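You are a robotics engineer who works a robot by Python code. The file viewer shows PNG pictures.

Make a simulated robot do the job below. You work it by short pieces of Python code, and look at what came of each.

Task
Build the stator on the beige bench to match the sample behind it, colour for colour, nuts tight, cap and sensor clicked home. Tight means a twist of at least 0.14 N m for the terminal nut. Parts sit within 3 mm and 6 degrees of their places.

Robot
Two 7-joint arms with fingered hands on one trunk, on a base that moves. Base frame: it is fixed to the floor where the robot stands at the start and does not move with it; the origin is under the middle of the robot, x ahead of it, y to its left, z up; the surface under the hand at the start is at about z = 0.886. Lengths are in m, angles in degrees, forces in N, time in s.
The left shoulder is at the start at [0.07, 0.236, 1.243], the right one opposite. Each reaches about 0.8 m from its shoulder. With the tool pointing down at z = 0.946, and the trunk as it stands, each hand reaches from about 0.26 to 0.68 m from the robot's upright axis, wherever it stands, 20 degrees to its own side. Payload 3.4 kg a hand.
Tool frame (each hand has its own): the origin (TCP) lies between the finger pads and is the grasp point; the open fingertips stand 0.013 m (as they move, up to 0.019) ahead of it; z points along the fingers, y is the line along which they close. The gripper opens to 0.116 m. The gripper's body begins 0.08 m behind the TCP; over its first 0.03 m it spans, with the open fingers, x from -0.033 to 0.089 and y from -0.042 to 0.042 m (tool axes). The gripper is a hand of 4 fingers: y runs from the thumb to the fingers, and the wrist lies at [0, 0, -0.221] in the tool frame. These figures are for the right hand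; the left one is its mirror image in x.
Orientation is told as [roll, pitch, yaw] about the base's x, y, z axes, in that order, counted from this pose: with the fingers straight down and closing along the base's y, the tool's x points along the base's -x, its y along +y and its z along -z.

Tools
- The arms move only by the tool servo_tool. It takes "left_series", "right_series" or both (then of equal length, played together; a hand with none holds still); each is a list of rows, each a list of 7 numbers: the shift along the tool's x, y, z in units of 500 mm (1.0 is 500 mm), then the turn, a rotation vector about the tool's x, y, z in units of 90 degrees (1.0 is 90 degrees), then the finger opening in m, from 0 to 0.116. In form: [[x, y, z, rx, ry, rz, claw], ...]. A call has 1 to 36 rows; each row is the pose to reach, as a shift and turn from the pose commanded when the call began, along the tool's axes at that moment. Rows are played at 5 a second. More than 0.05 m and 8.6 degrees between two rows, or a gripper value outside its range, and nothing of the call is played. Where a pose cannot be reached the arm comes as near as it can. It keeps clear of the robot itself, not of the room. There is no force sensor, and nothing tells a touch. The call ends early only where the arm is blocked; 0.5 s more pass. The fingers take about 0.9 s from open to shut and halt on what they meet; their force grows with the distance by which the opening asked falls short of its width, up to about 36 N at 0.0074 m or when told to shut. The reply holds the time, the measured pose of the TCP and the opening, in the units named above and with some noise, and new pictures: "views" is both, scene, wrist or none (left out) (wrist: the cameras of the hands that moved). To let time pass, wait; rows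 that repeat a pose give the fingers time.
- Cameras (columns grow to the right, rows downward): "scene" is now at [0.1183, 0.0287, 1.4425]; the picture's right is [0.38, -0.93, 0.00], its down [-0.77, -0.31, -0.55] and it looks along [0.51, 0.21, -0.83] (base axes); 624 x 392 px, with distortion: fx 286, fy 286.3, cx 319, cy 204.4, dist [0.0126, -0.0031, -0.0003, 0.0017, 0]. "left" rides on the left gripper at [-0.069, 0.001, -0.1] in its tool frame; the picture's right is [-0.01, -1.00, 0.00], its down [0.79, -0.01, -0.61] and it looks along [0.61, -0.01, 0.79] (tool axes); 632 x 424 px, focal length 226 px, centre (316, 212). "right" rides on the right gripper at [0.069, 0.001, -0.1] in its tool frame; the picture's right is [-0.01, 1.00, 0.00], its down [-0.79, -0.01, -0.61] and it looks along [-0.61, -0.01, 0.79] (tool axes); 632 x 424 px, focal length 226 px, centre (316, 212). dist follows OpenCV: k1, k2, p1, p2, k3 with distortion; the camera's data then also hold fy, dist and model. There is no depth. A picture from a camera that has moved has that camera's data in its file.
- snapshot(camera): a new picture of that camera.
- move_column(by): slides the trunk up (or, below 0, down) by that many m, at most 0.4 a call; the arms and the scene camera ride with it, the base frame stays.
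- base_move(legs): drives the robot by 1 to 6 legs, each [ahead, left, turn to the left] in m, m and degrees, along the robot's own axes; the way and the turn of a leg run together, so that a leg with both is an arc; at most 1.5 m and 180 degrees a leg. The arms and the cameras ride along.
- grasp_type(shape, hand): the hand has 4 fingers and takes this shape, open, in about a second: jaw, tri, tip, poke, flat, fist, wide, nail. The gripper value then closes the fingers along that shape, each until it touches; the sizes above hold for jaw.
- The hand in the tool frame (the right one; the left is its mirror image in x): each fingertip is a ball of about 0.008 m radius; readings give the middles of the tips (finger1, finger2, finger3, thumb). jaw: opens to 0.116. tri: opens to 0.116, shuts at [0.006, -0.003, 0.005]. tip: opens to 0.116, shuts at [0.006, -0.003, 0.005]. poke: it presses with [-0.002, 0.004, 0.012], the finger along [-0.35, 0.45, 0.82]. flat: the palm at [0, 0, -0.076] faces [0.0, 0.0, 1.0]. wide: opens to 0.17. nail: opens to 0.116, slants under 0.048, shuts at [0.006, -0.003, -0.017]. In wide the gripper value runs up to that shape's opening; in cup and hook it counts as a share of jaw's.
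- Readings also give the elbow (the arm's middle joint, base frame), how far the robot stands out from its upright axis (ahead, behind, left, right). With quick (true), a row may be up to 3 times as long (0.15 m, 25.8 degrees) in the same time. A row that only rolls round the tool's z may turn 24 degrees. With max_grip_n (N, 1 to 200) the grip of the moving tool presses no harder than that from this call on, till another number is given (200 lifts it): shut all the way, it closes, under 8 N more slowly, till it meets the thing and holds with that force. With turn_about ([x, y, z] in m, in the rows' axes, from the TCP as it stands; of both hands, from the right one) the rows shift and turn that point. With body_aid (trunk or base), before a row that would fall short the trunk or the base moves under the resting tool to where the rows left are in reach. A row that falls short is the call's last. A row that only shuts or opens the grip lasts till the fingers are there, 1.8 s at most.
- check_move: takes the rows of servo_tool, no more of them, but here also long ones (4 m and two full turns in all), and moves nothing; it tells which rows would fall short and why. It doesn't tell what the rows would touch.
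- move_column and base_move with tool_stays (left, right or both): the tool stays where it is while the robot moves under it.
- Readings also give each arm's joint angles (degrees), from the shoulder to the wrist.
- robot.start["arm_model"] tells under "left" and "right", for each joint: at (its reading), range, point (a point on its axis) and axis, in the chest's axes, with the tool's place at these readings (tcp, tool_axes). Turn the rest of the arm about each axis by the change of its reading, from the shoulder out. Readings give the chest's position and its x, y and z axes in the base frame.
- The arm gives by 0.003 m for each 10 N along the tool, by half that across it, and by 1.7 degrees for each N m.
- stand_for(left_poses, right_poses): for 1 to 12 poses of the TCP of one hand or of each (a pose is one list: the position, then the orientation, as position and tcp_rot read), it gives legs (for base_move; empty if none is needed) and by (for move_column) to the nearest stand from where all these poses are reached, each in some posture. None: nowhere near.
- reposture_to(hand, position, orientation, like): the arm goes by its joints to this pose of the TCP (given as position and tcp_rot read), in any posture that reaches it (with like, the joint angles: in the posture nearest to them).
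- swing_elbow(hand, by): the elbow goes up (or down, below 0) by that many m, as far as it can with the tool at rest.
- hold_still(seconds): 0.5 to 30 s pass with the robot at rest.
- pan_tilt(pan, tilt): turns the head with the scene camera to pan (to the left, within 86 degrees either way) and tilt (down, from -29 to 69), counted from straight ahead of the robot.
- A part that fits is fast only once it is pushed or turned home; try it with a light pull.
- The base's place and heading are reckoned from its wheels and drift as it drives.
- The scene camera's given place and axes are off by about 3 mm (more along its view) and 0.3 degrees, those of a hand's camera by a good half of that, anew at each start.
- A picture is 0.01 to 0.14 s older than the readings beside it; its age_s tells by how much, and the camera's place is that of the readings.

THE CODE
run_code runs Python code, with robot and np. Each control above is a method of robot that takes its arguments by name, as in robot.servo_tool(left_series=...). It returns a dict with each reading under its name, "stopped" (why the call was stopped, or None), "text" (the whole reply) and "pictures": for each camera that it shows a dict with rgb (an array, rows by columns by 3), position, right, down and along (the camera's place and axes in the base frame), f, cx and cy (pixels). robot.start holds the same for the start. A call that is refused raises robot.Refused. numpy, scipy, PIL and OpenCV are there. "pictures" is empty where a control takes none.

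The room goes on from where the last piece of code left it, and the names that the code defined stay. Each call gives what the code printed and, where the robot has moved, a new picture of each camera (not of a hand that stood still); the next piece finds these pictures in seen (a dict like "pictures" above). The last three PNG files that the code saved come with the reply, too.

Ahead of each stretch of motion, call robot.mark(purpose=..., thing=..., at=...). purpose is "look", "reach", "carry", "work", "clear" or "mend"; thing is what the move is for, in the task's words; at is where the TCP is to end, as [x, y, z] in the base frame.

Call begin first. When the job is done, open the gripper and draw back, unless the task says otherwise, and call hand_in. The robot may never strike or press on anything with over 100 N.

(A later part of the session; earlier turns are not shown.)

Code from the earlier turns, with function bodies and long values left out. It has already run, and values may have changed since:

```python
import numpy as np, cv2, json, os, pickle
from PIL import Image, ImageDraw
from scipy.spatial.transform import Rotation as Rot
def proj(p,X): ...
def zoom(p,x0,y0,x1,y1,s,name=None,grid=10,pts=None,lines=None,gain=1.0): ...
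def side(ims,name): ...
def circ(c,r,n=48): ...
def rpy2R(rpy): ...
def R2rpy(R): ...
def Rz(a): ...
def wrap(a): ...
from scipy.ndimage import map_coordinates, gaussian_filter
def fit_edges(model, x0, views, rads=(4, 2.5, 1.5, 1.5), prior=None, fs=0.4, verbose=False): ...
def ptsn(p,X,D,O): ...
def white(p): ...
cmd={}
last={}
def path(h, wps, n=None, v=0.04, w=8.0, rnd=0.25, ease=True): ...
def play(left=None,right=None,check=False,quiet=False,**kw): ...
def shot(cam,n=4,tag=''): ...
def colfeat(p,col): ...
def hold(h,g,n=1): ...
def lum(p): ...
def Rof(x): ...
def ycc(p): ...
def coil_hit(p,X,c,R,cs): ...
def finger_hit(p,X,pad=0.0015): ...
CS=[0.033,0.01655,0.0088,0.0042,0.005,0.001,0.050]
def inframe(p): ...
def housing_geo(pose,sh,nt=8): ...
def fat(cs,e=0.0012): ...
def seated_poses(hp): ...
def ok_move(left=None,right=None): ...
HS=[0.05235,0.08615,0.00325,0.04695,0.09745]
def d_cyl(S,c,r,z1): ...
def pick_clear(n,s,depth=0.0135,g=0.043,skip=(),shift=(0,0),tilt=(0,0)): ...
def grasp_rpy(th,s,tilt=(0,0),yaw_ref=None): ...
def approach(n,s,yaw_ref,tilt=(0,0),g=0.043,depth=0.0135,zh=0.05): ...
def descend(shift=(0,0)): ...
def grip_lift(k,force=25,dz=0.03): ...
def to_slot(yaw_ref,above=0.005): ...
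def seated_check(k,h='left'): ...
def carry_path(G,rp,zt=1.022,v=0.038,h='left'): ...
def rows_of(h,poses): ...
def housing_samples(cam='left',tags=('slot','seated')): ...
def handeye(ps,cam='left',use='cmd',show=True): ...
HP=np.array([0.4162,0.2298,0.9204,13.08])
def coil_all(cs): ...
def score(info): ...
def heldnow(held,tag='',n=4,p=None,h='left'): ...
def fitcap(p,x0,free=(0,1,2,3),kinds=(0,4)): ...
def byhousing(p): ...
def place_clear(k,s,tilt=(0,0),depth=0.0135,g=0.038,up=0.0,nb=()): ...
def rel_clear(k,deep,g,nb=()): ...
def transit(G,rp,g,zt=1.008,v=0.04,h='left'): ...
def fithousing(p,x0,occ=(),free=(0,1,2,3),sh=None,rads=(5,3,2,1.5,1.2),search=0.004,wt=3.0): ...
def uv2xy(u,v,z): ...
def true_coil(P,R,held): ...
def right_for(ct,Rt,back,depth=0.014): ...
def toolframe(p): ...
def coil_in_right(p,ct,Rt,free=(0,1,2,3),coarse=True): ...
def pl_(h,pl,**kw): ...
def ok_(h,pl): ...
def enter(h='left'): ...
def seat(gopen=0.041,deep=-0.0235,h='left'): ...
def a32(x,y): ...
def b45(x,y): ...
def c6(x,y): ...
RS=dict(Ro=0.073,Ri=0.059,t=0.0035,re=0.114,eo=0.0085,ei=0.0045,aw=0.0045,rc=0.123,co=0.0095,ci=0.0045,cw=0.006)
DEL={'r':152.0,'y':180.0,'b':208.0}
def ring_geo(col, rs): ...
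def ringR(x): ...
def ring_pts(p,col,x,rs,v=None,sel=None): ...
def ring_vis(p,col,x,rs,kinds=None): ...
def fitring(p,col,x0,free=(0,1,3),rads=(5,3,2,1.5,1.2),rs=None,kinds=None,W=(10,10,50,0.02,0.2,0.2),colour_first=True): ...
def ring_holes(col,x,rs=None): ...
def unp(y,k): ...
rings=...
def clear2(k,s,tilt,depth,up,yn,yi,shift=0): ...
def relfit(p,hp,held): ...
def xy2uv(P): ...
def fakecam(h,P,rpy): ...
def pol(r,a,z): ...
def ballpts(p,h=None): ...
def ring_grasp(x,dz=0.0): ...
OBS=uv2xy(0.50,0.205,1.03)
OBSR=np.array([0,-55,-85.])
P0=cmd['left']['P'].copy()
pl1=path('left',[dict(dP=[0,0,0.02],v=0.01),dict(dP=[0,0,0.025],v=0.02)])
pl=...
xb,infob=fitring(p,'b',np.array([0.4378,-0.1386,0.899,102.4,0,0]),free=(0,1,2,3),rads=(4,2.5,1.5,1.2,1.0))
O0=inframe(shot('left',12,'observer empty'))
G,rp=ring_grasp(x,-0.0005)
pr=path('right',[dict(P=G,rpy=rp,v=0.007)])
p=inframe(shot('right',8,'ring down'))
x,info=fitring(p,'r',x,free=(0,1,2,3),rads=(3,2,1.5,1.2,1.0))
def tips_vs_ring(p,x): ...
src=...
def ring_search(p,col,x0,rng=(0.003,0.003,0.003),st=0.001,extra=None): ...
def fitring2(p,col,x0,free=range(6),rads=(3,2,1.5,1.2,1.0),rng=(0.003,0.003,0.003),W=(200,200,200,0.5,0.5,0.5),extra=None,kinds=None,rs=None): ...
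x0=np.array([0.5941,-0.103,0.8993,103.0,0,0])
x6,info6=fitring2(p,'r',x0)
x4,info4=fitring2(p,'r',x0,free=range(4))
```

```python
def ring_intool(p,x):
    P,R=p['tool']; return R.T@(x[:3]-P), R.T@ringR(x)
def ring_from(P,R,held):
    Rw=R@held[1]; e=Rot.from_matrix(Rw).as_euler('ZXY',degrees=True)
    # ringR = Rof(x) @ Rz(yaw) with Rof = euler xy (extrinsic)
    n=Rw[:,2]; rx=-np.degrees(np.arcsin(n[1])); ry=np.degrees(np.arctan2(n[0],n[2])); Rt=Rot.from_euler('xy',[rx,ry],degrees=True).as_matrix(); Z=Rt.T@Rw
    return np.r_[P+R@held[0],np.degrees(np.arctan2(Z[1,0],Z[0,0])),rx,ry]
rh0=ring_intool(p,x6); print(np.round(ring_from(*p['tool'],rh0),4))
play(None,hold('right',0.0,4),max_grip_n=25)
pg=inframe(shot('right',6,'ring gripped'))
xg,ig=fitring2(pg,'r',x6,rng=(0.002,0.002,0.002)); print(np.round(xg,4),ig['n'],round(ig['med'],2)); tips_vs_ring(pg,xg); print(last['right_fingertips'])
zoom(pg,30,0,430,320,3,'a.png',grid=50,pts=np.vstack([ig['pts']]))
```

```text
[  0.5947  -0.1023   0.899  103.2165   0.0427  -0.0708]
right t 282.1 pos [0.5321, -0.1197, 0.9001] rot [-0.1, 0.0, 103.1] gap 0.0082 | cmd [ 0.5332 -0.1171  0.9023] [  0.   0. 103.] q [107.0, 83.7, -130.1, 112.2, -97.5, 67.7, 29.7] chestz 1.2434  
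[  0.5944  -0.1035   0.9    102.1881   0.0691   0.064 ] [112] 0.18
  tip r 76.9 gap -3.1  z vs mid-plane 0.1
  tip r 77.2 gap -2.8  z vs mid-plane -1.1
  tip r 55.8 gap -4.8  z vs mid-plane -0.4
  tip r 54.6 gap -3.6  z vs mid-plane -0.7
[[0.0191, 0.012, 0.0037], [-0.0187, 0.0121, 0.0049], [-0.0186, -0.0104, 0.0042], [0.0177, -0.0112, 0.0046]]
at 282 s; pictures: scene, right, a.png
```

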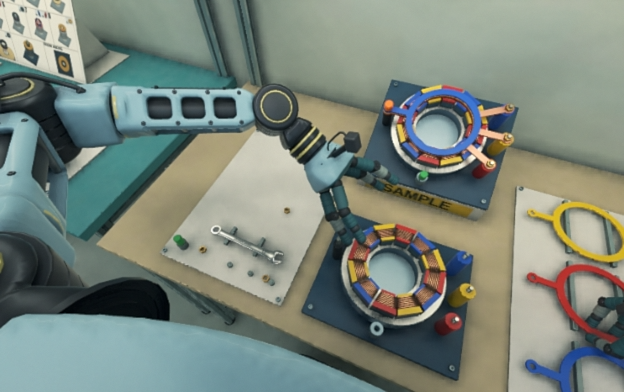

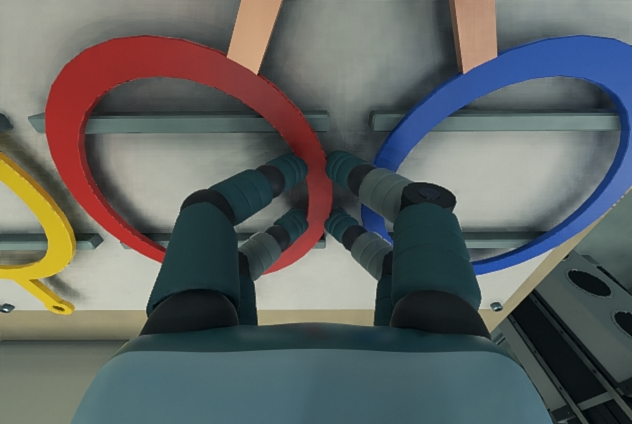

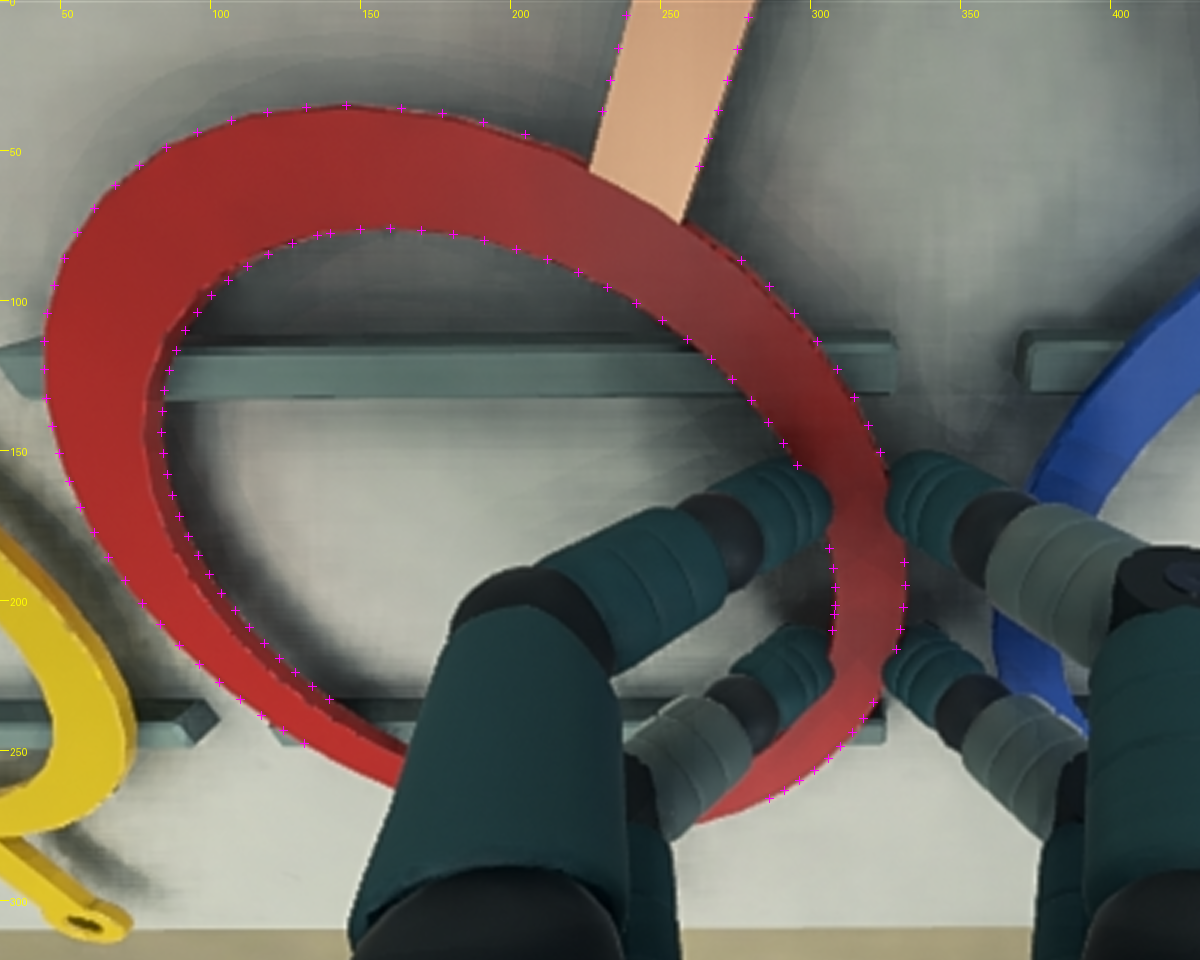

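```python
rh=ring_intool(pg,xg)
robot.mark(purpose='carry',thing='red ring',at=pol(0.0625,193.08,0.96).tolist())
pr=path('right',[dict(dP=[0,0,0.02],v=0.007)]); ok_move(None,pr); play(None,pr)
def ring_now(col,rh,tag='',n=6,extra=None,rng=(0.002,0.002,0.003)):
    p=inframe(shot('right',n,tag)); x0=ring_from(*p['tool'],rh); best=None
    for tl in (0,2,4,7):
        Rt=Rot.from_rotvec(p['tool'][1]@[1,0,0]*tl,degrees=True).as_matrix(); Rl=p['tool'][1].T@Rt@p['tool'][1]; piv=np.array([0,0,0.005])
        xs=ring_from(*p['tool'],(piv+Rl@(rh[0]-piv),Rl@rh[1]))
        x,info=fitring2(p,col,xs,rng=rng,extra=extra)
        if best is None or score(info)>score(best[1]): best=(x,info)
        if info['n'][0]>100 and info['med']<0.25: break
    x,info=best; h2=ring_intool(p,x)
    print(tag,np.round(x,4),info['n'],round(info['med'],2),'in tool',np.round(h2[0]*1000,1),'turned',np.round(Rot.from_matrix(h2[1]@rh[1].T).as_rotvec(degrees=True),2))
    return h2,p,x,info
rh1,p,x,info=ring_now('r',rh,'red lifted'); tips_vs_ring(p,x)
zoom(p,30,0,430,320,3,'a.png',grid=50,pts=info['pts'])
```

```text
right t 283.5 pos [0.5338, -0.1181, 0.9208] rot [0.2, 0.0, 103.0] gap 0.0083 | cmd [ 0.5332 -0.1171  0.9223] [  0.   0. 103.] q [108.8, 85.1, -127.9, 113.5, -96.4, 71.8, 29.2] chestz 1.2434  
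red lifted [  0.5946  -0.1034   0.9188 102.3045  -0.4173   1.0399] [114] 0.17 in tool [  0.5 -62.9   3.5] turned [-1.06  0.25 -0.12]
  tip r 77.1 gap -2.9  z vs mid-plane -0.2
  tip r 76.6 gap -3.4  z vs mid-plane -2.3
  tip r 56.0 gap -5.0  z vs mid-plane -0.1
  tip r 54.9 gap -3.9  z vs mid-plane -0.6
at 284 s; pictures: scene, right, a.png
```

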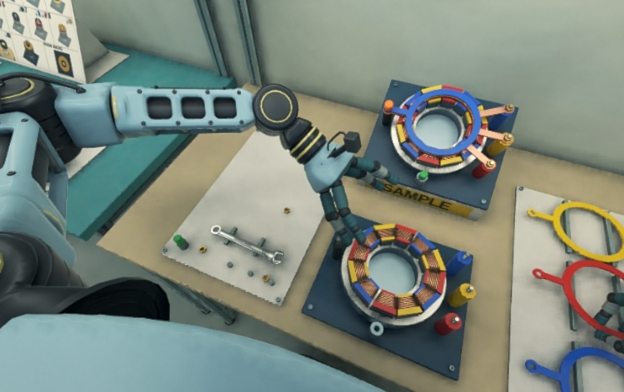

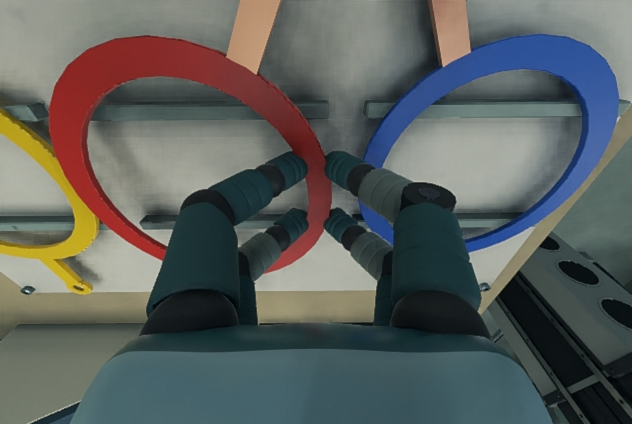

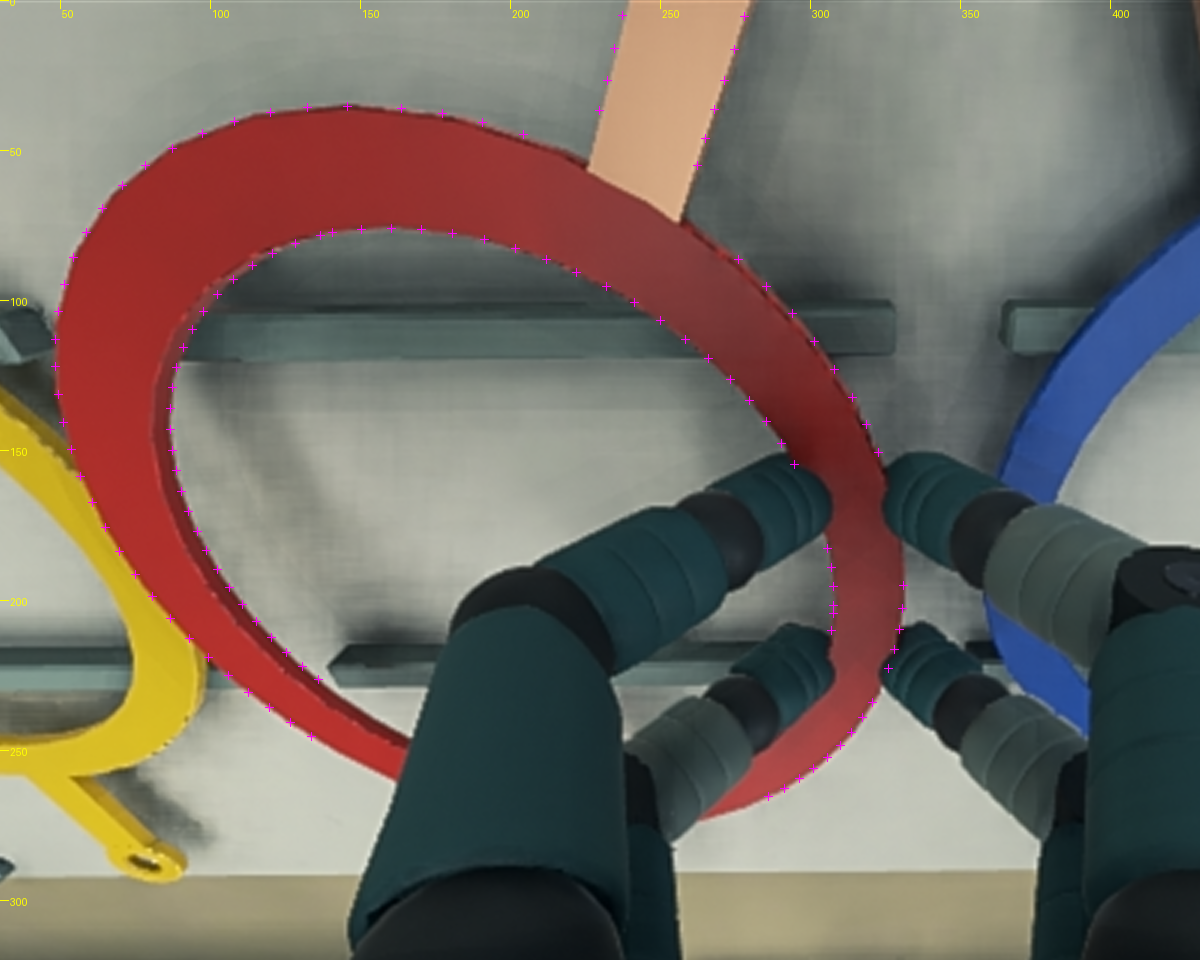

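```python
def tool_for_ring(rh,c,Rr):
    R=Rr@rh[1].T; rp=R2rpy(R); y=cmd['right']['rpy'][2]; rp[2]=y+wrap(rp[2]-y); return np.asarray(c)-R@rh[0],rp
def ring_carry(G,rp,zt=0.996,v=0.032):
    P0=cmd['right']['P'].copy(); r0=cmd['right']['rpy'].copy(); d=G-P0; d[2]=0; u=d/np.linalg.norm(d)
    return path('right',[dict(P=np.r_[(P0+0.01*u)[:2],zt-0.03],v=0.016),dict(P=np.r_[(P0+0.05*u)[:2],zt],rpy=r0+(rp-r0)*0.3,v=0.024),dict(P=np.r_[(G-0.03*u)[:2],zt],rpy=rp,v=v),dict(P=G,v=0.016)])
G,rp=tool_for_ring(rh1,np.r_[HP[:2],0.981],Rz(103.08)); print(G,rp)
pr=ring_carry(G,rp); print(len(pr)); print(play(None,pr,check=True))
ok_move(None,pr); play(None,pr)
O1=inframe(shot('left',8,'observer red hover'))
rh2,p,x,info=ring_now('r',rh1,'red hover'); 
zoom(p,0,0,632,340,2,'a.png',grid=50,pts=info['pts'])
zoom(O1,220,20,470,310,4,'b.png',grid=50)
```

```text
[0.3549 0.2153 0.9833] [ -1.1072  -0.172  103.811 ]
18
every row is in reach
right fingertips at the last pose, as now bent (base frame): [[0.349, 0.193, 0.979], [0.341, 0.23, 0.978], [0.362, 0.235, 0.979], [0.371, 0.198, 0.979]]
right t 288.6 pos [0.3558, 0.2138, 0.9838] rot [-0.9, -0.2, 103.5] gap 0.0083 | cmd [0.3549 0.2153 0.9833] [ -1.1  -0.2 103.8] q [101.2, 23.6, -106.9, 129.4, -90.9, 74.2, 104.5] chestz 1.2479  
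red hover [  0.4163   0.2303   0.9803 103.4799   0.2221   0.9636] [116] 0.19 in tool [  0.  -63.1   4.2] turned [-0.88 -0.46 -0.39]
at 289 s; pictures: scene, right, a.png, b.png
```

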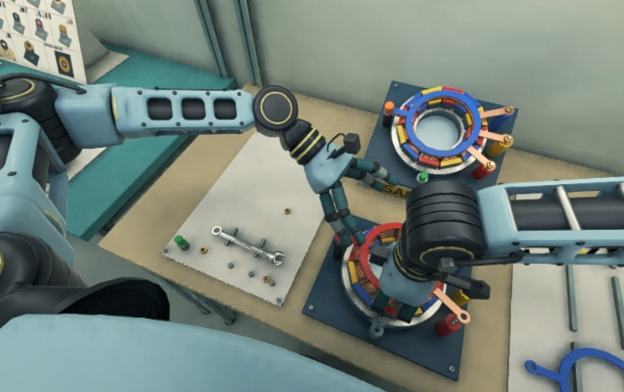

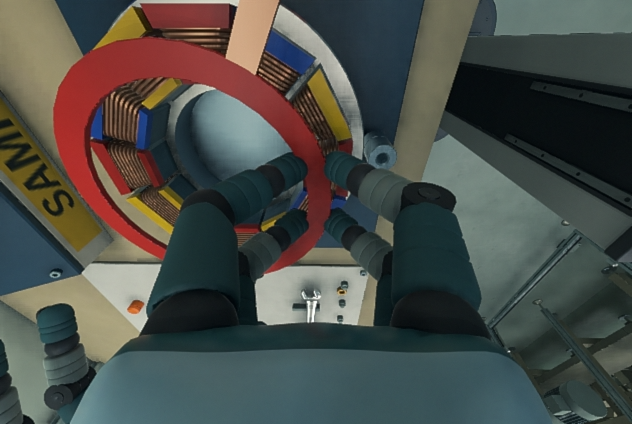

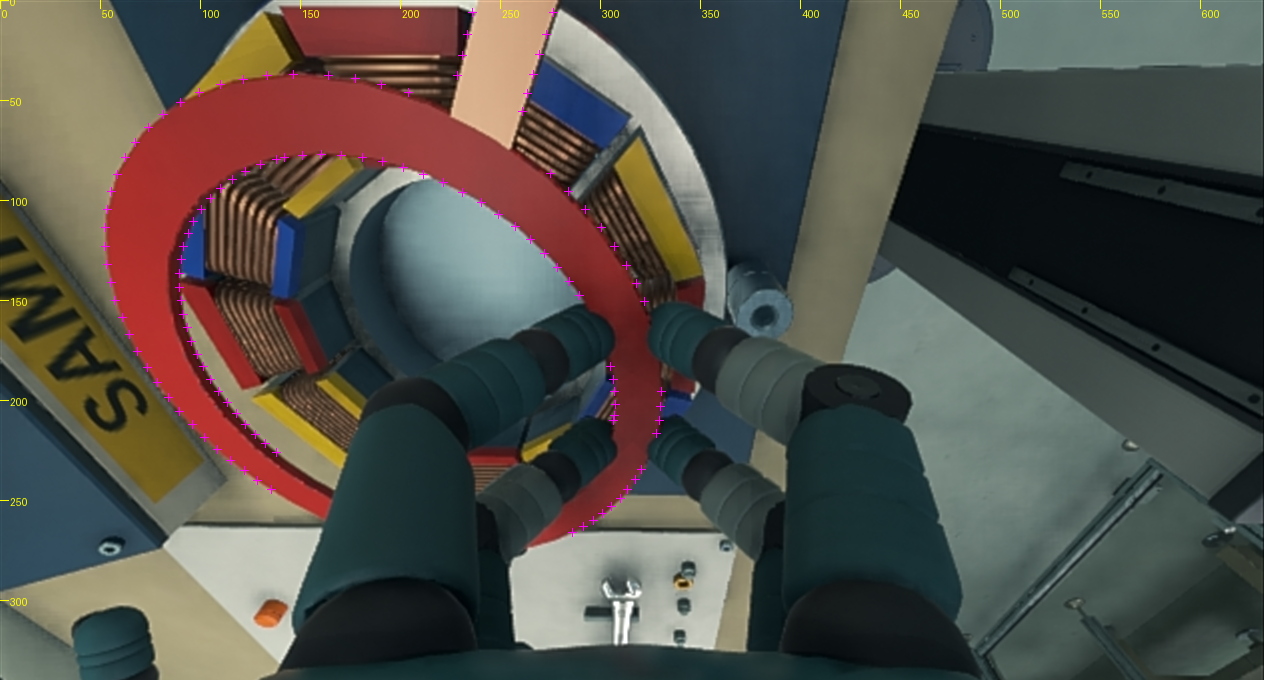

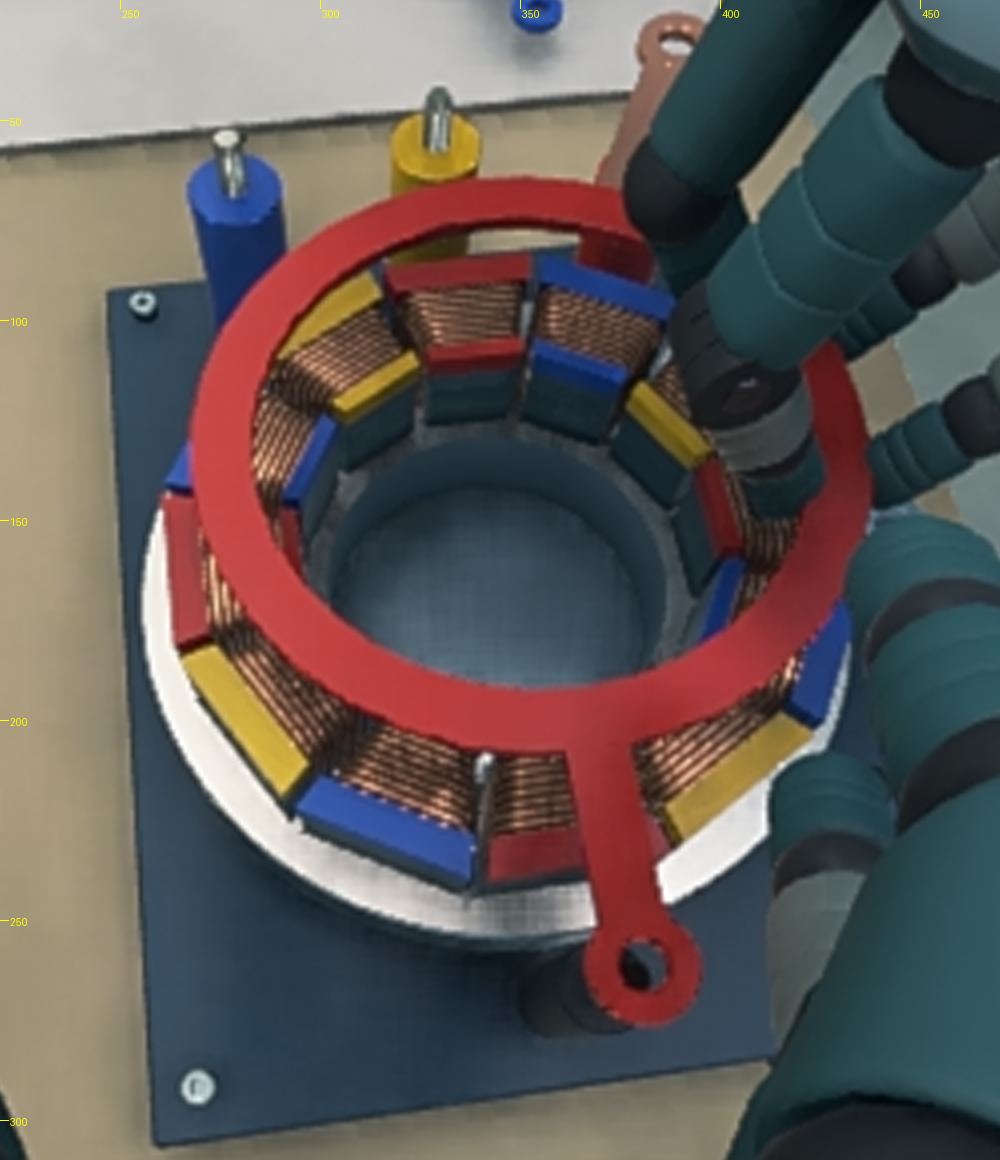

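```python
hpO,ih=fithousing(O0,HP,free=range(6),search=0.003); print(np.round(hpO[:6],4),ih['nn'],round(ih['med'],2))
def hous(hp,r,a,dz): return hp[:3]+Rof(hp)@Rz(hp[3])@np.array([r*np.cos(np.radians(a)),r*np.sin(np.radians(a)),dz])
L=[]
def hcirc(hp,c,r): return c+circ([0,0,0],r)@Rof(hp).T
for (r,a,dz,rp_,hs) in ((0.112,90,0.0261,0.009,0.022),(0.123,242,0.0261,0.0125,0.0155),(0.123,270,0.0296,0.0125,0.0155),(0.123,298,0.0331,0.0125,0.0155)):
    c=hous(hpO,r,a,dz); t=hous(hpO,r,a,dz+hs)
    L+=[proj(O0,hcirc(hpO,c,rp_)),proj(O0,hcirc(hpO,c,0.004)),proj(O0,hcirc(hpO,t,0.004))]
a=zoom(O0,345,245,400,295,10,grid=10,lines=L,gain=1.6); b=zoom(O0,345,245,400,295,10,grid=10,gain=1.6); side([a,b],'a.png')
a=zoom(O0,260,35,400,85,8,grid=10,lines=L); b=zoom(O0,260,35,400,85,8,grid=10)
o=Image.new('RGB',(a.width,a.height*2)); o.paste(a,(0,0)); o.paste(b,(0,a.height)); o.save('b.png')
g0=cv2.cvtColor(np.clip(O0['rgb'],0,255).astype(np.uint8),cv2.COLOR_RGB2GRAY).astype(np.float32); g1=cv2.cvtColor(np.clip(O1['rgb'],0,255).astype(np.uint8),cv2.COLOR_RGB2GRAY).astype(np.float32)
for box in ((255,280,285,310),(245,40,300,110),(0,0,120,140)):
    x0,y0,x1,y1=box; print(cv2.phaseCorrelate(g0[y0:y1,x0:x1].copy(),g1[y0:y1,x0:x1].copy(),cv2.createHanningWindow((x1-x0,y1-y0),cv2.CV_32F)))
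```

```text
[ 0.4158  0.2297  0.9208 13.2411 -0.2134 -0.5975] [105, 225] 0.26
((-0.20515552351977462, -0.9455348224937676), 0.960900362332662)
((-0.23489852656113897, -0.37225317614122844), 0.7404393590158886)
((0.8276776921605986, -0.8536974994170663), 0.9648749265405867)
at 289 s; pictures: a.png, b.png
```

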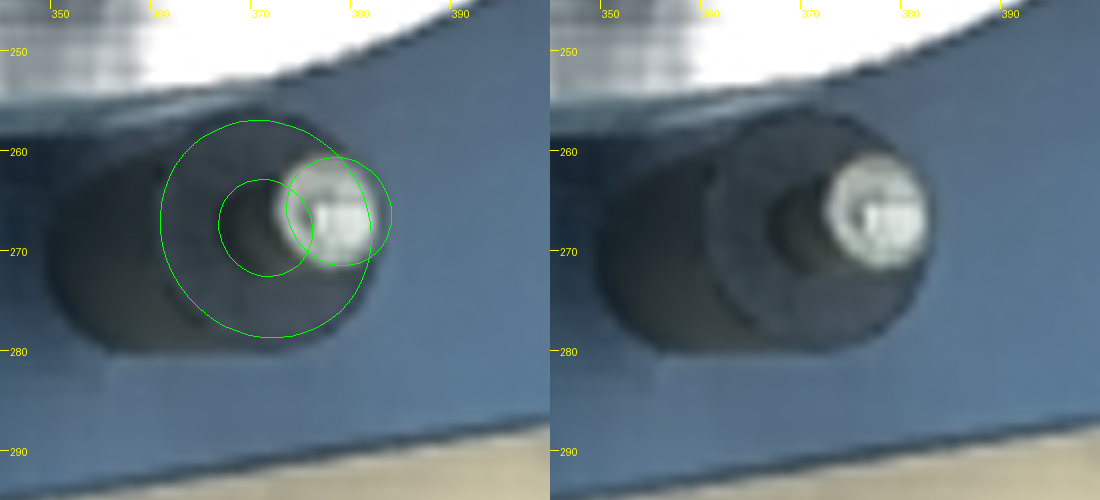

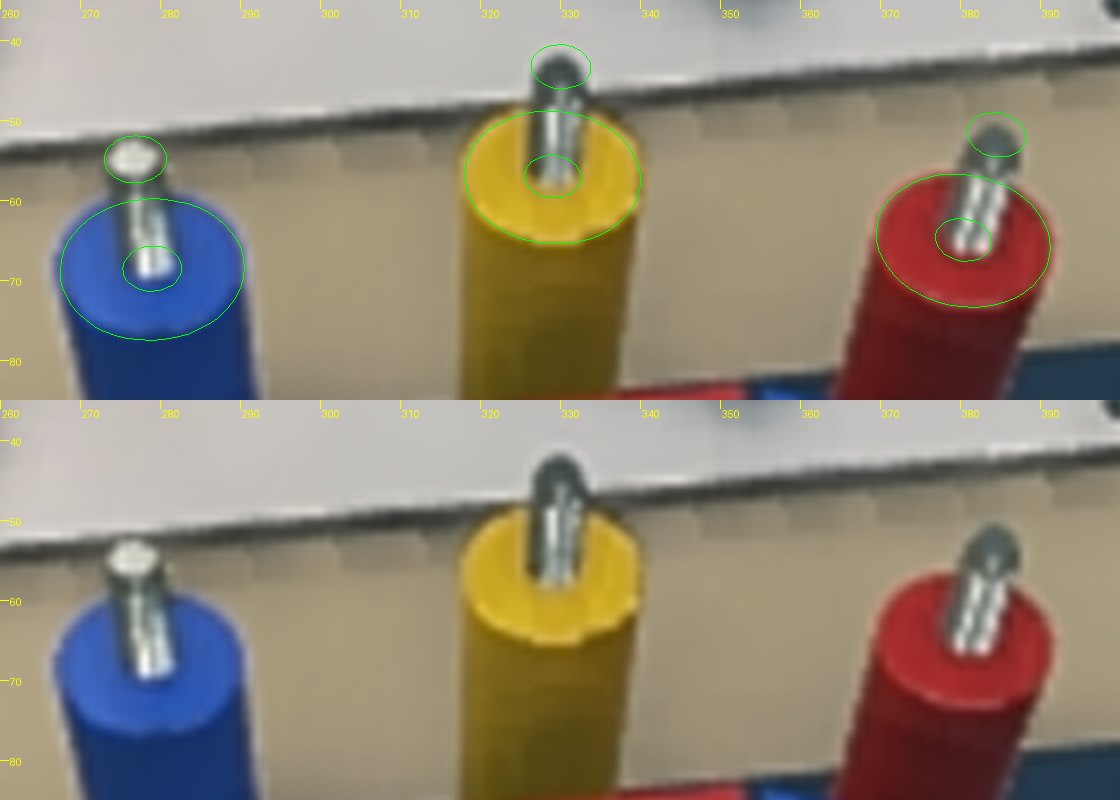

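```python
src='''
def ring_hit(p,X,col,x,pad=0.0015):
    R=ringR(x); cam=R.T@(np.asarray(p['position'])-x[:3]); Xl=(X-x[:3])@R; hit=np.zeros(len(X),bool); dl=np.radians(DEL[col]); ec=np.array([np.cos(dl),np.sin(dl)])
    for z in (0,-0.003):
        t=(z-Xl[:,2])/(cam[2]-Xl[:,2]); Q=(Xl+(cam-Xl)*t[:,None])[:,:2]; r=np.linalg.norm(Q,axis=1); h=(r<RS['Ro']+pad)&(r>RS['Ri']-pad)
        for e,re in ((np.array([1.,0]),RS['re']),(ec,RS['rc'])):
            al=Q@e; la=np.abs(Q@[-e[1],e[0]]); h|=(al>0.06)&(al<re)&(la<0.006+pad); h|=np.linalg.norm(Q-re*e,axis=1)<0.0098+pad
        hit|=h&(t>0.001)
    return hit
def other_hit(p,X,h='right',pad=0.004):
    c=p['cmd'][h]; P=c['P']; R=rpy2R(c['rpy']); cam=R.T@(np.asarray(p['position'])-P); Xl=(X-P)@R; d=Xl-cam; Ln=np.linalg.norm(d,axis=1); d/=Ln[:,None]; hit=np.zeros(len(X),bool)
    for T in p['read'][h+'_fingertips']:
        T=np.array(T); s=np.sign(T[1]); T[0]=np.sign(T[0])*0.019; K=np.array([T[0],s*(0.034+0.5*abs(T[1])),-0.045]); B=np.array([T[0],s*0.024,-0.1])
        for a,b,r0,r1 in ((T,K,0.008,0.0115),(K,B,0.013,0.016)):
            for t in np.linspace(0,1,12):
                C=a+(b-a)*t-cam; al=d@C; hit|=(al<Ln+0.004)&(C@C-al**2<(r0+(r1-r0)*t+pad)**2)
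    return hit
def fithousing2(p,x0,extra=None,free=range(6),rads=(2.5,1.5,1.2,1.0),wt=3.0,posts=True):
    sh=np.array(HS); x0=np.array(x0[:6],float); free=list(free); F=white(p); F2=ycc(p)
    X0,D0,K0=coil_all(CS); X0,D0=X0[K0==0],D0[K0==0]
    XC=np.vstack([(X0+[0.06925,0,0.0262])@Rz(30*k).T for k in range(12)]); DC=np.vstack([D0@Rz(30*k).T for k in range(12)])
    def full(y): x=x0.copy(); x[free]=y; return x
    def geo2(x): R=Rof(x)@Rz(x[3]); return XC@R.T+x[:3],DC@R.T,np.cross(DC,[0,0,1.])@R.T
    def geo1(x): return [a[-180:] for a in housing_geo(x[:6],sh,12)]
    def vis(X,x,own=False):
        v=~finger_hit(p,X,0.002)
        if extra is not None: v&=~extra(X)
        if not own:
            for c,R in seated_poses(x): v&=~coil_hit(p,X,c,R,fat(CS,0.0008))
        uv=proj(p,X); return v&(uv[:,0]>3)&(uv[:,0]<628)&(uv[:,1]>3)&(uv[:,1]<420)&(((X-p['position'])@p['along'])>0.02)
    y=x0[free]; W=np.array([10,10,50,0.02,wt,wt])
    for rr in (rads[:-2],rads[-2:]):
        if not len(rr): continue
        x=full(y); v=vis(geo1(x)[0],x); v2=vis(geo2(x)[0],x,True)
        def model(y,k): x=full(y); return ptsn(p,*[a[v] for a in geo1(x)]) if k==0 else ptsn(p,*[a[v2] for a in geo2(x)])
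        y,info=fit_edges(model,y,[(F,0.08),(F2,0.05)],rads=rr,prior=lambda y:(y-x0[free])*W[free])
    info['pts']=np.vstack([model(y,k)[0][info['obs'][k][2]] for k in range(2)]); info['nn']=info['n']; info['n']=[sum(info['n'])]
    return full(y),info
def hous(hp,r,a,dz): return hp[:3]+Rof(hp)@Rz(hp[3])@np.array([r*np.cos(np.radians(a)),r*np.sin(np.radians(a)),dz])
PA={'r':(242,0.0261),'y':(270,0.0296),'b':(298,0.0331)}
def eye_err(col,x,hp):
    Rh=Rof(hp)@Rz(hp[3]); e1,e2=ring_holes(col,x); a=Rh.T@(e1-hous(hp,RS['re'],90,0.0261)); b=Rh.T@(e2-hous(hp,RS['rc'],*PA[col])); c=Rh.T@(x[:3]-hous(hp,0,0,0.0261))
    er=Rot.from_matrix((Rh@Rz(90)).T@ringR(x)).as_rotvec(degrees=True)
    print('  eye-pin (u,v,up)',np.round(a*1000,2),' copper-stud',np.round(b*1000,2),' centre',np.round(c*1000,2),' rot(v,-u,z)',np.round(er,2))
    return a,b,c,er
'''
open('lib24.py','w').write(src); exec(src)
hpE,ihE=fithousing2(O0,hpO); print('empty',np.round(hpE,4),ihE['nn'],round(ihE['med'],2))
xo,io=fitring2(O1,'r',x,extra=lambda X:other_hit(O1,X),rng=(0.004,0.004,0.004)); print(np.round(xo,4),io['n'],round(io['med'],2))
hp1,ih1=fithousing2(O1,hpE,extra=lambda X:other_hit(O1,X)|ring_hit(O1,X,'r',xo)); print(np.round(hp1,4),ih1['nn'],round(ih1['med'],2))
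eye_err('r',xo,hp1)
hpR,ihR=fithousing2(p,np.r_[HP,0,0],extra=lambda X:ring_hit(p,X,'r',x),rads=(5,3,2,1.5,1.2,1.0)); print('right',np.round(hpR,4),ihR['nn'],round(ihR['med'],2))
eye_err('r',x,hpR)
zoom(O1,240,15,460,295,4,'a.png',grid=50,pts=np.vstack([io['pts'],ih1['pts']]))
zoom(p,30,0,430,320,3,'b.png',grid=50,pts=np.vstack([ihR['pts']]))
```

```text
empty [ 0.4158  0.2296  0.9206 13.2766 -0.315  -0.5972] [100, 451] 0.27
[  0.4171   0.2276   0.9823 102.7462   0.5013   1.1191] [174] 0.24
[ 0.4159  0.2288  0.9206 13.1025 -0.3104 -0.6815] [60, 242] 0.21
  eye-pin (u,v,up) [ 2.28 -1.93 37.95]  copper-stud [ 0.85 -1.53 34.96]  centre [ 1.55 -1.91 35.63]  rot(v,-u,z) [ 1.57 -1.19 -0.36]
right [ 0.415   0.2313  0.9187 13.2934  0.3593 -0.3538] [34, 164] 0.22
  eye-pin (u,v,up) [ 1.13 -0.97 35.77]  copper-stud [ 1.83 -1.15 36.43]  centre [ 1.48 -0.97 35.43]  rot(v,-u,z) [ 1.31 -0.17  0.18]
at 289 s; pictures: a.png, b.png
```

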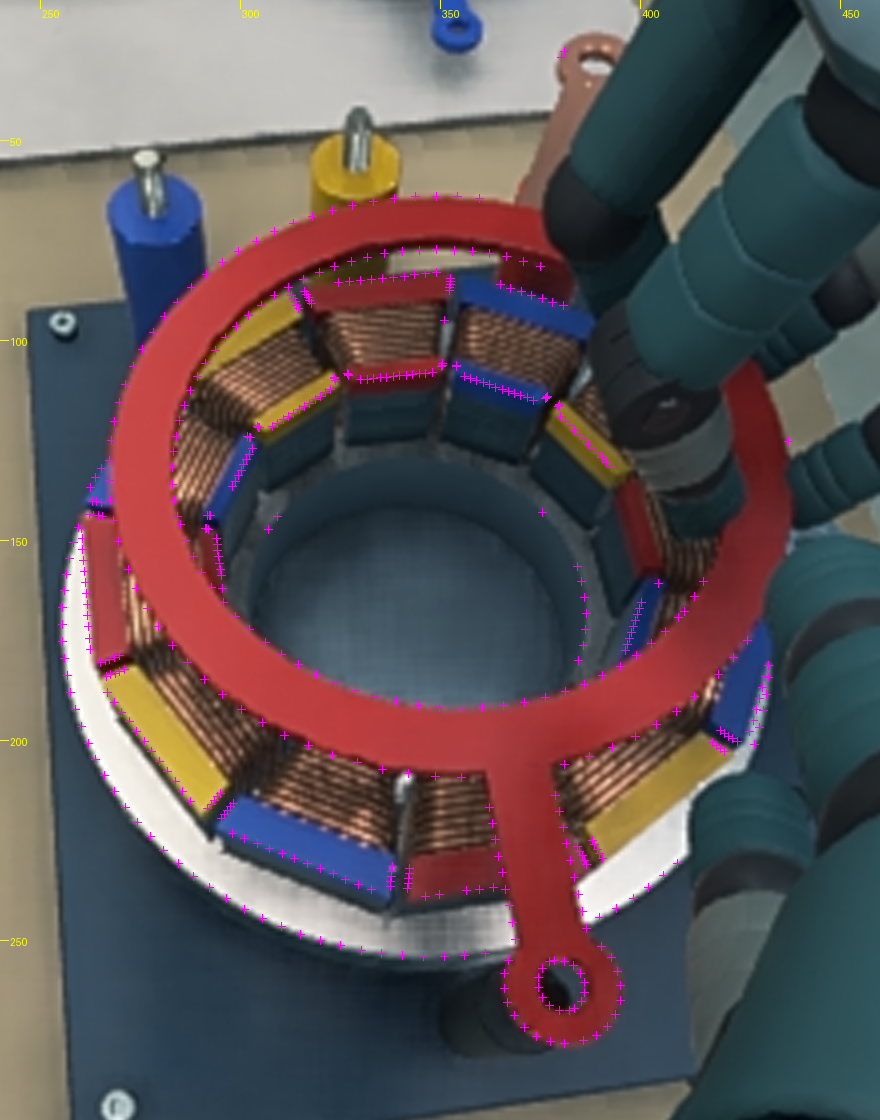

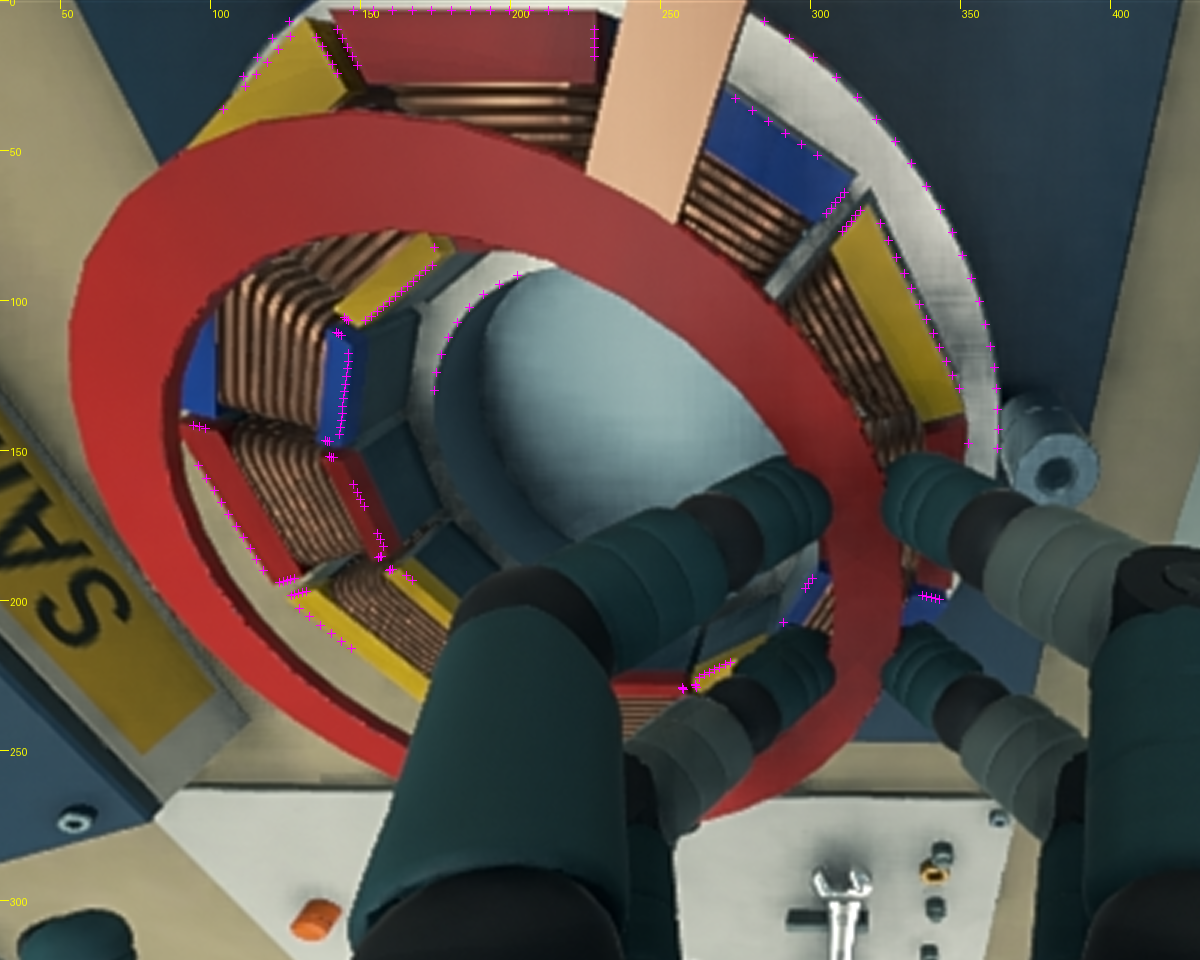

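```python
def ring_correct(rh,c_err,er,up,n=2,dry=False):
    # c_err: centre (u,v,up) in m ; er: rotation error about (v,-u,z) in degrees ; up: wanted height of the ring's top over the coil tops
    P=cmd['right']['P']; R=rpy2R(cmd['right']['rpy']); c=P+R@rh[0]; Rr=R@rh[1]
    dR=Rot.from_rotvec(-(Rz(103.1)@np.array(er)),degrees=True).as_matrix(); c2=c-Rz(13.1)@(np.array(c_err)-[0,0,up])
    return tool_for_ring(rh,c2,dR@Rr)
def ring_look(col,rh,hpL,hpR,tag='',show=True):
    O=inframe(shot('left',8,'obs '+tag)); rh2,p,x,info=ring_now(col,rh,tag,rng=(0.001,0.001,0.001))
    below=lambda q,X:np.zeros(len(X),bool)
    hpR,ihR=fithousing2(p,hpR,extra=lambda X:ring_hit(p,X,col,x)|placed_hit(p,X,hpR),rads=(4,2.5,1.5,1.2,1.0)); print('right',np.round(hpR,4),ihR['nn'],round(ihR['med'],2))
    eR=eye_err(col,x,hpR)
    RhR=Rof(hpR)@Rz(hpR[3]); RhL=Rof(hpL)@Rz(hpL[3]); x0=ring_from(hpL[:3],RhL,(RhR.T@(x[:3]-hpR[:3]),RhR.T@ringR(x)))
    xo,io=fitring2(O,col,x0,extra=lambda X:other_hit(O,X,pad=0.002),rng=(0.002,0.002,0.002))
    hp1,ih1=fithousing2(O,hpL,extra=lambda X:other_hit(O,X)|ring_hit(O,X,col,xo)|placed_hit(O,X,hpL)); print('left',np.round(hp1,4),ih1['nn'],round(ih1['med'],2),'ring',io['n'],round(io['med'],2))
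    eL=eye_err(col,xo,hp1)
    if show:
        e1,e2=ring_holes(col,xo); ims=[]
        for e,(r,a,dz) in ((e1,(RS['re'],90,0.0261+0.022)),(e2,(RS['rc'],PA[col][0],PA[col][1]+0.0155))):
            uv=proj(O,e)[0]; t=hous(hp1,r,a,dz); ims.append(zoom(O,uv[0]-25,uv[1]-22,uv[0]+25,uv[1]+28,10,grid=10,gain=1.25,lines=[proj(O,hcirc(hp1,t,0.0037))]))
        side(ims,'a.png')
    return dict(rh=rh2,p=p,x=x,O=O,xo=xo,hpL=hp1,hpR=hpR,eL=eL,eR=eR,io=io,ih1=ih1)
PLACED=[]
def placed_hit(p,X,hp):
    hit=np.zeros(len(X),bool)
    for c in PLACED:
        xs=ring_from(hp[:3],Rof(hp)@Rz(hp[3]),(np.array([0,0,PA[c][1]+0.003]),Rz(90))); hit|=ring_hit(p,X,c,xs,pad=0.002)
    return hit
G,rp=ring_correct(rh2,[0.0016,-0.0016,0.0355],[1.6,-0.8,-0.25],0.0282); print(G,rp)
pr=path('right',[dict(P=G,rpy=rp,n=2)],ease=False); ok_move(None,pr); play(None,pr)
K1=ring_look('r',rh2,hp1,hpR,'red over pin')
```

```text
[0.353  0.2162 0.9743] [ -2.6954   0.6512 104.0544]
right t 289.7 pos [0.354, 0.2152, 0.9757] rot [-2.5, 0.5, 104.0] gap 0.0083 | cmd [0.353  0.2162 0.9743] [ -2.7   0.7 104.1] q [100.8, 22.0, -108.1, 129.9, -93.7, 74.0, 106.6] chestz 1.2479  
red over pin [  0.4143   0.2317   0.9722 104.049    0.5048   0.4951] [107] 0.17 in tool [ -0.2 -63.1   5.1] turned [-1.06 -1.   -0.29]
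right [ 0.4156  0.2308  0.9176 13.0391  0.0919 -0.3996] [31, 140] 0.22
  eye-pin (u,v,up) [-2.63  1.15 29.67]  copper-stud [ 1.25  0.17 28.06]  centre [-0.67  1.17 28.46]  rot(v,-u,z) [ 0.77 -0.61  1.01]
left [ 0.4161  0.2285  0.9204 13.2393 -0.0678 -0.3915] [66, 226] 0.25 ring [199] 0.24
  eye-pin (u,v,up) [-1.81  0.77 29.2 ]  copper-stud [ 0.24  0.24 27.81]  centre [-0.77  0.78 28.08]  rot(v,-u,z) [ 0.82 -0.57  0.53]
at 290 s; pictures: scene, right, a.png
```

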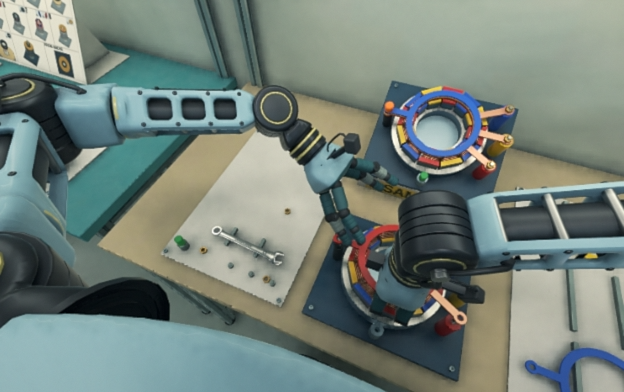

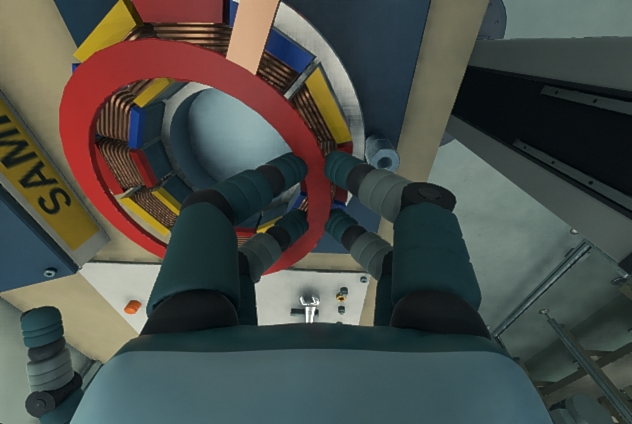

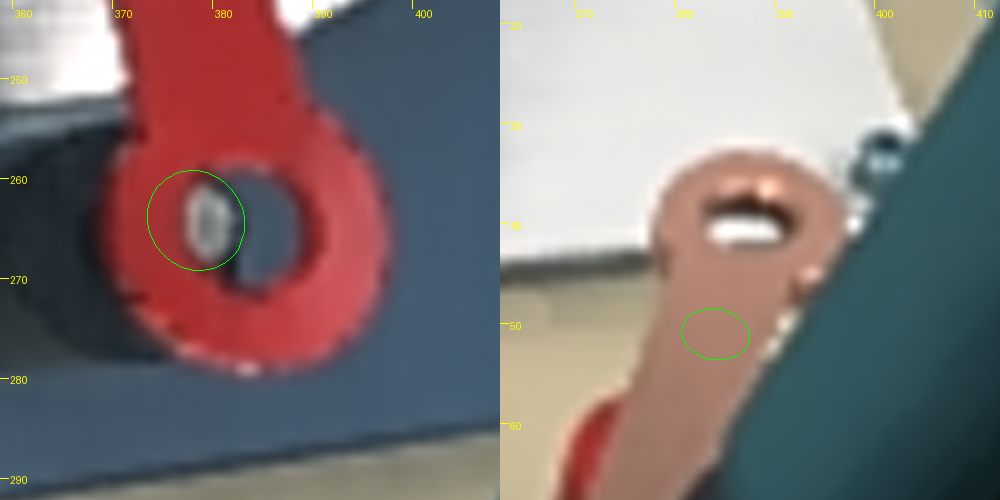

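```python
a,b,c,er=K1['eL']
G0,rp=ring_correct(K1['rh'],c,er,0.0262); G,rp=ring_correct(K1['rh'],c,er,0.0212)
pr=path('right',[dict(P=G0,rpy=rp,n=1),dict(P=G,n=1)],ease=False); ok_move(None,pr); play(None,pr)
K2=ring_look('r',K1['rh'],K1['hpL'],K1['hpR'],'red on pin')
```

```text
right t 290.8 pos [0.3537, 0.2151, 0.9682] rot [-3.4, 1.3, 103.5] gap 0.0021 | cmd [0.3538 0.2162 0.9665] [ -3.5   1.2 103.5] q [100.2, 20.6, -109.3, 129.2, -95.5, 74.1, 108.1] chestz 1.2479  
red on pin [  0.4142   0.2322   0.9657 103.2922   0.2149  -0.6796] [43] 0.32 in tool [ -1.5 -62.4   4.6] turned [ 0.25 -0.01  0.23]
right [ 0.4149  0.2302  0.9182 12.9927  0.2876 -0.4125] [32, 96] 0.17
  eye-pin (u,v,up) [-0.39  2.3  21.1 ]  copper-stud [ 0.77  2.   21.36]  centre [ 0.19  2.3  21.35]  rot(v,-u,z) [-0.24  0.13  0.3 ]
left [ 0.4161  0.2285  0.9206 13.288  -0.0931 -0.4264] [61, 222] 0.3 ring [176] 0.31
  eye-pin (u,v,up) [-1.06  2.49 28.36]  copper-stud [-0.05  2.36 20.69]  centre [-0.73  2.72 21.18]  rot(v,-u,z) [ 6.45 -3.66  0.37]
at 291 s; pictures: scene, right, a.png
```

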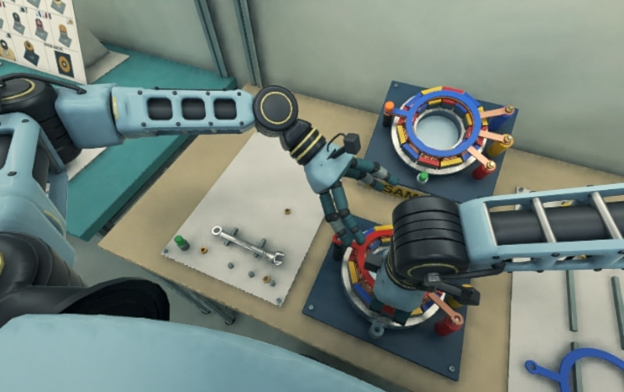

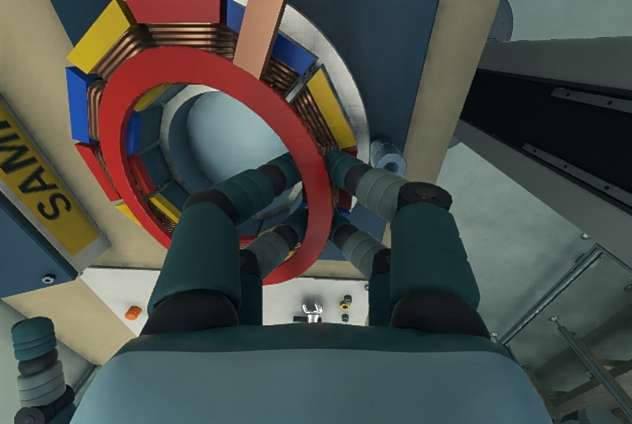

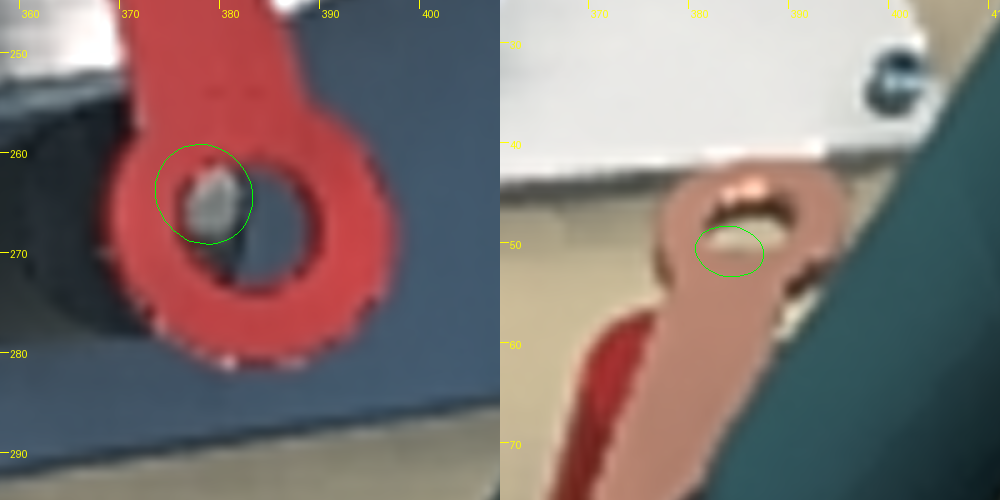

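```python
p=inframe(shot('right',4,'red rolled')); O=inframe(shot('left',4,'obs red rolled'))
print(last['right_fingertips'])
zoom(p,200,100,420,310,5,'a.png',grid=20,gain=1.4,pts=ballpts(p))
zoom(O,240,15,460,295,4,'b.png',grid=50)
zoom(K2['p'],200,100,420,310,5,'c.png',grid=20,gain=1.4)
```

```text
[[0.019, 0.0062, 0.0026], [-0.0189, 0.0062, 0.0045], [-0.0187, -0.0046, 0.0037], [0.0183, -0.0072, 0.0033]]
at 291 s; pictures: a.png, b.png, c.png
```

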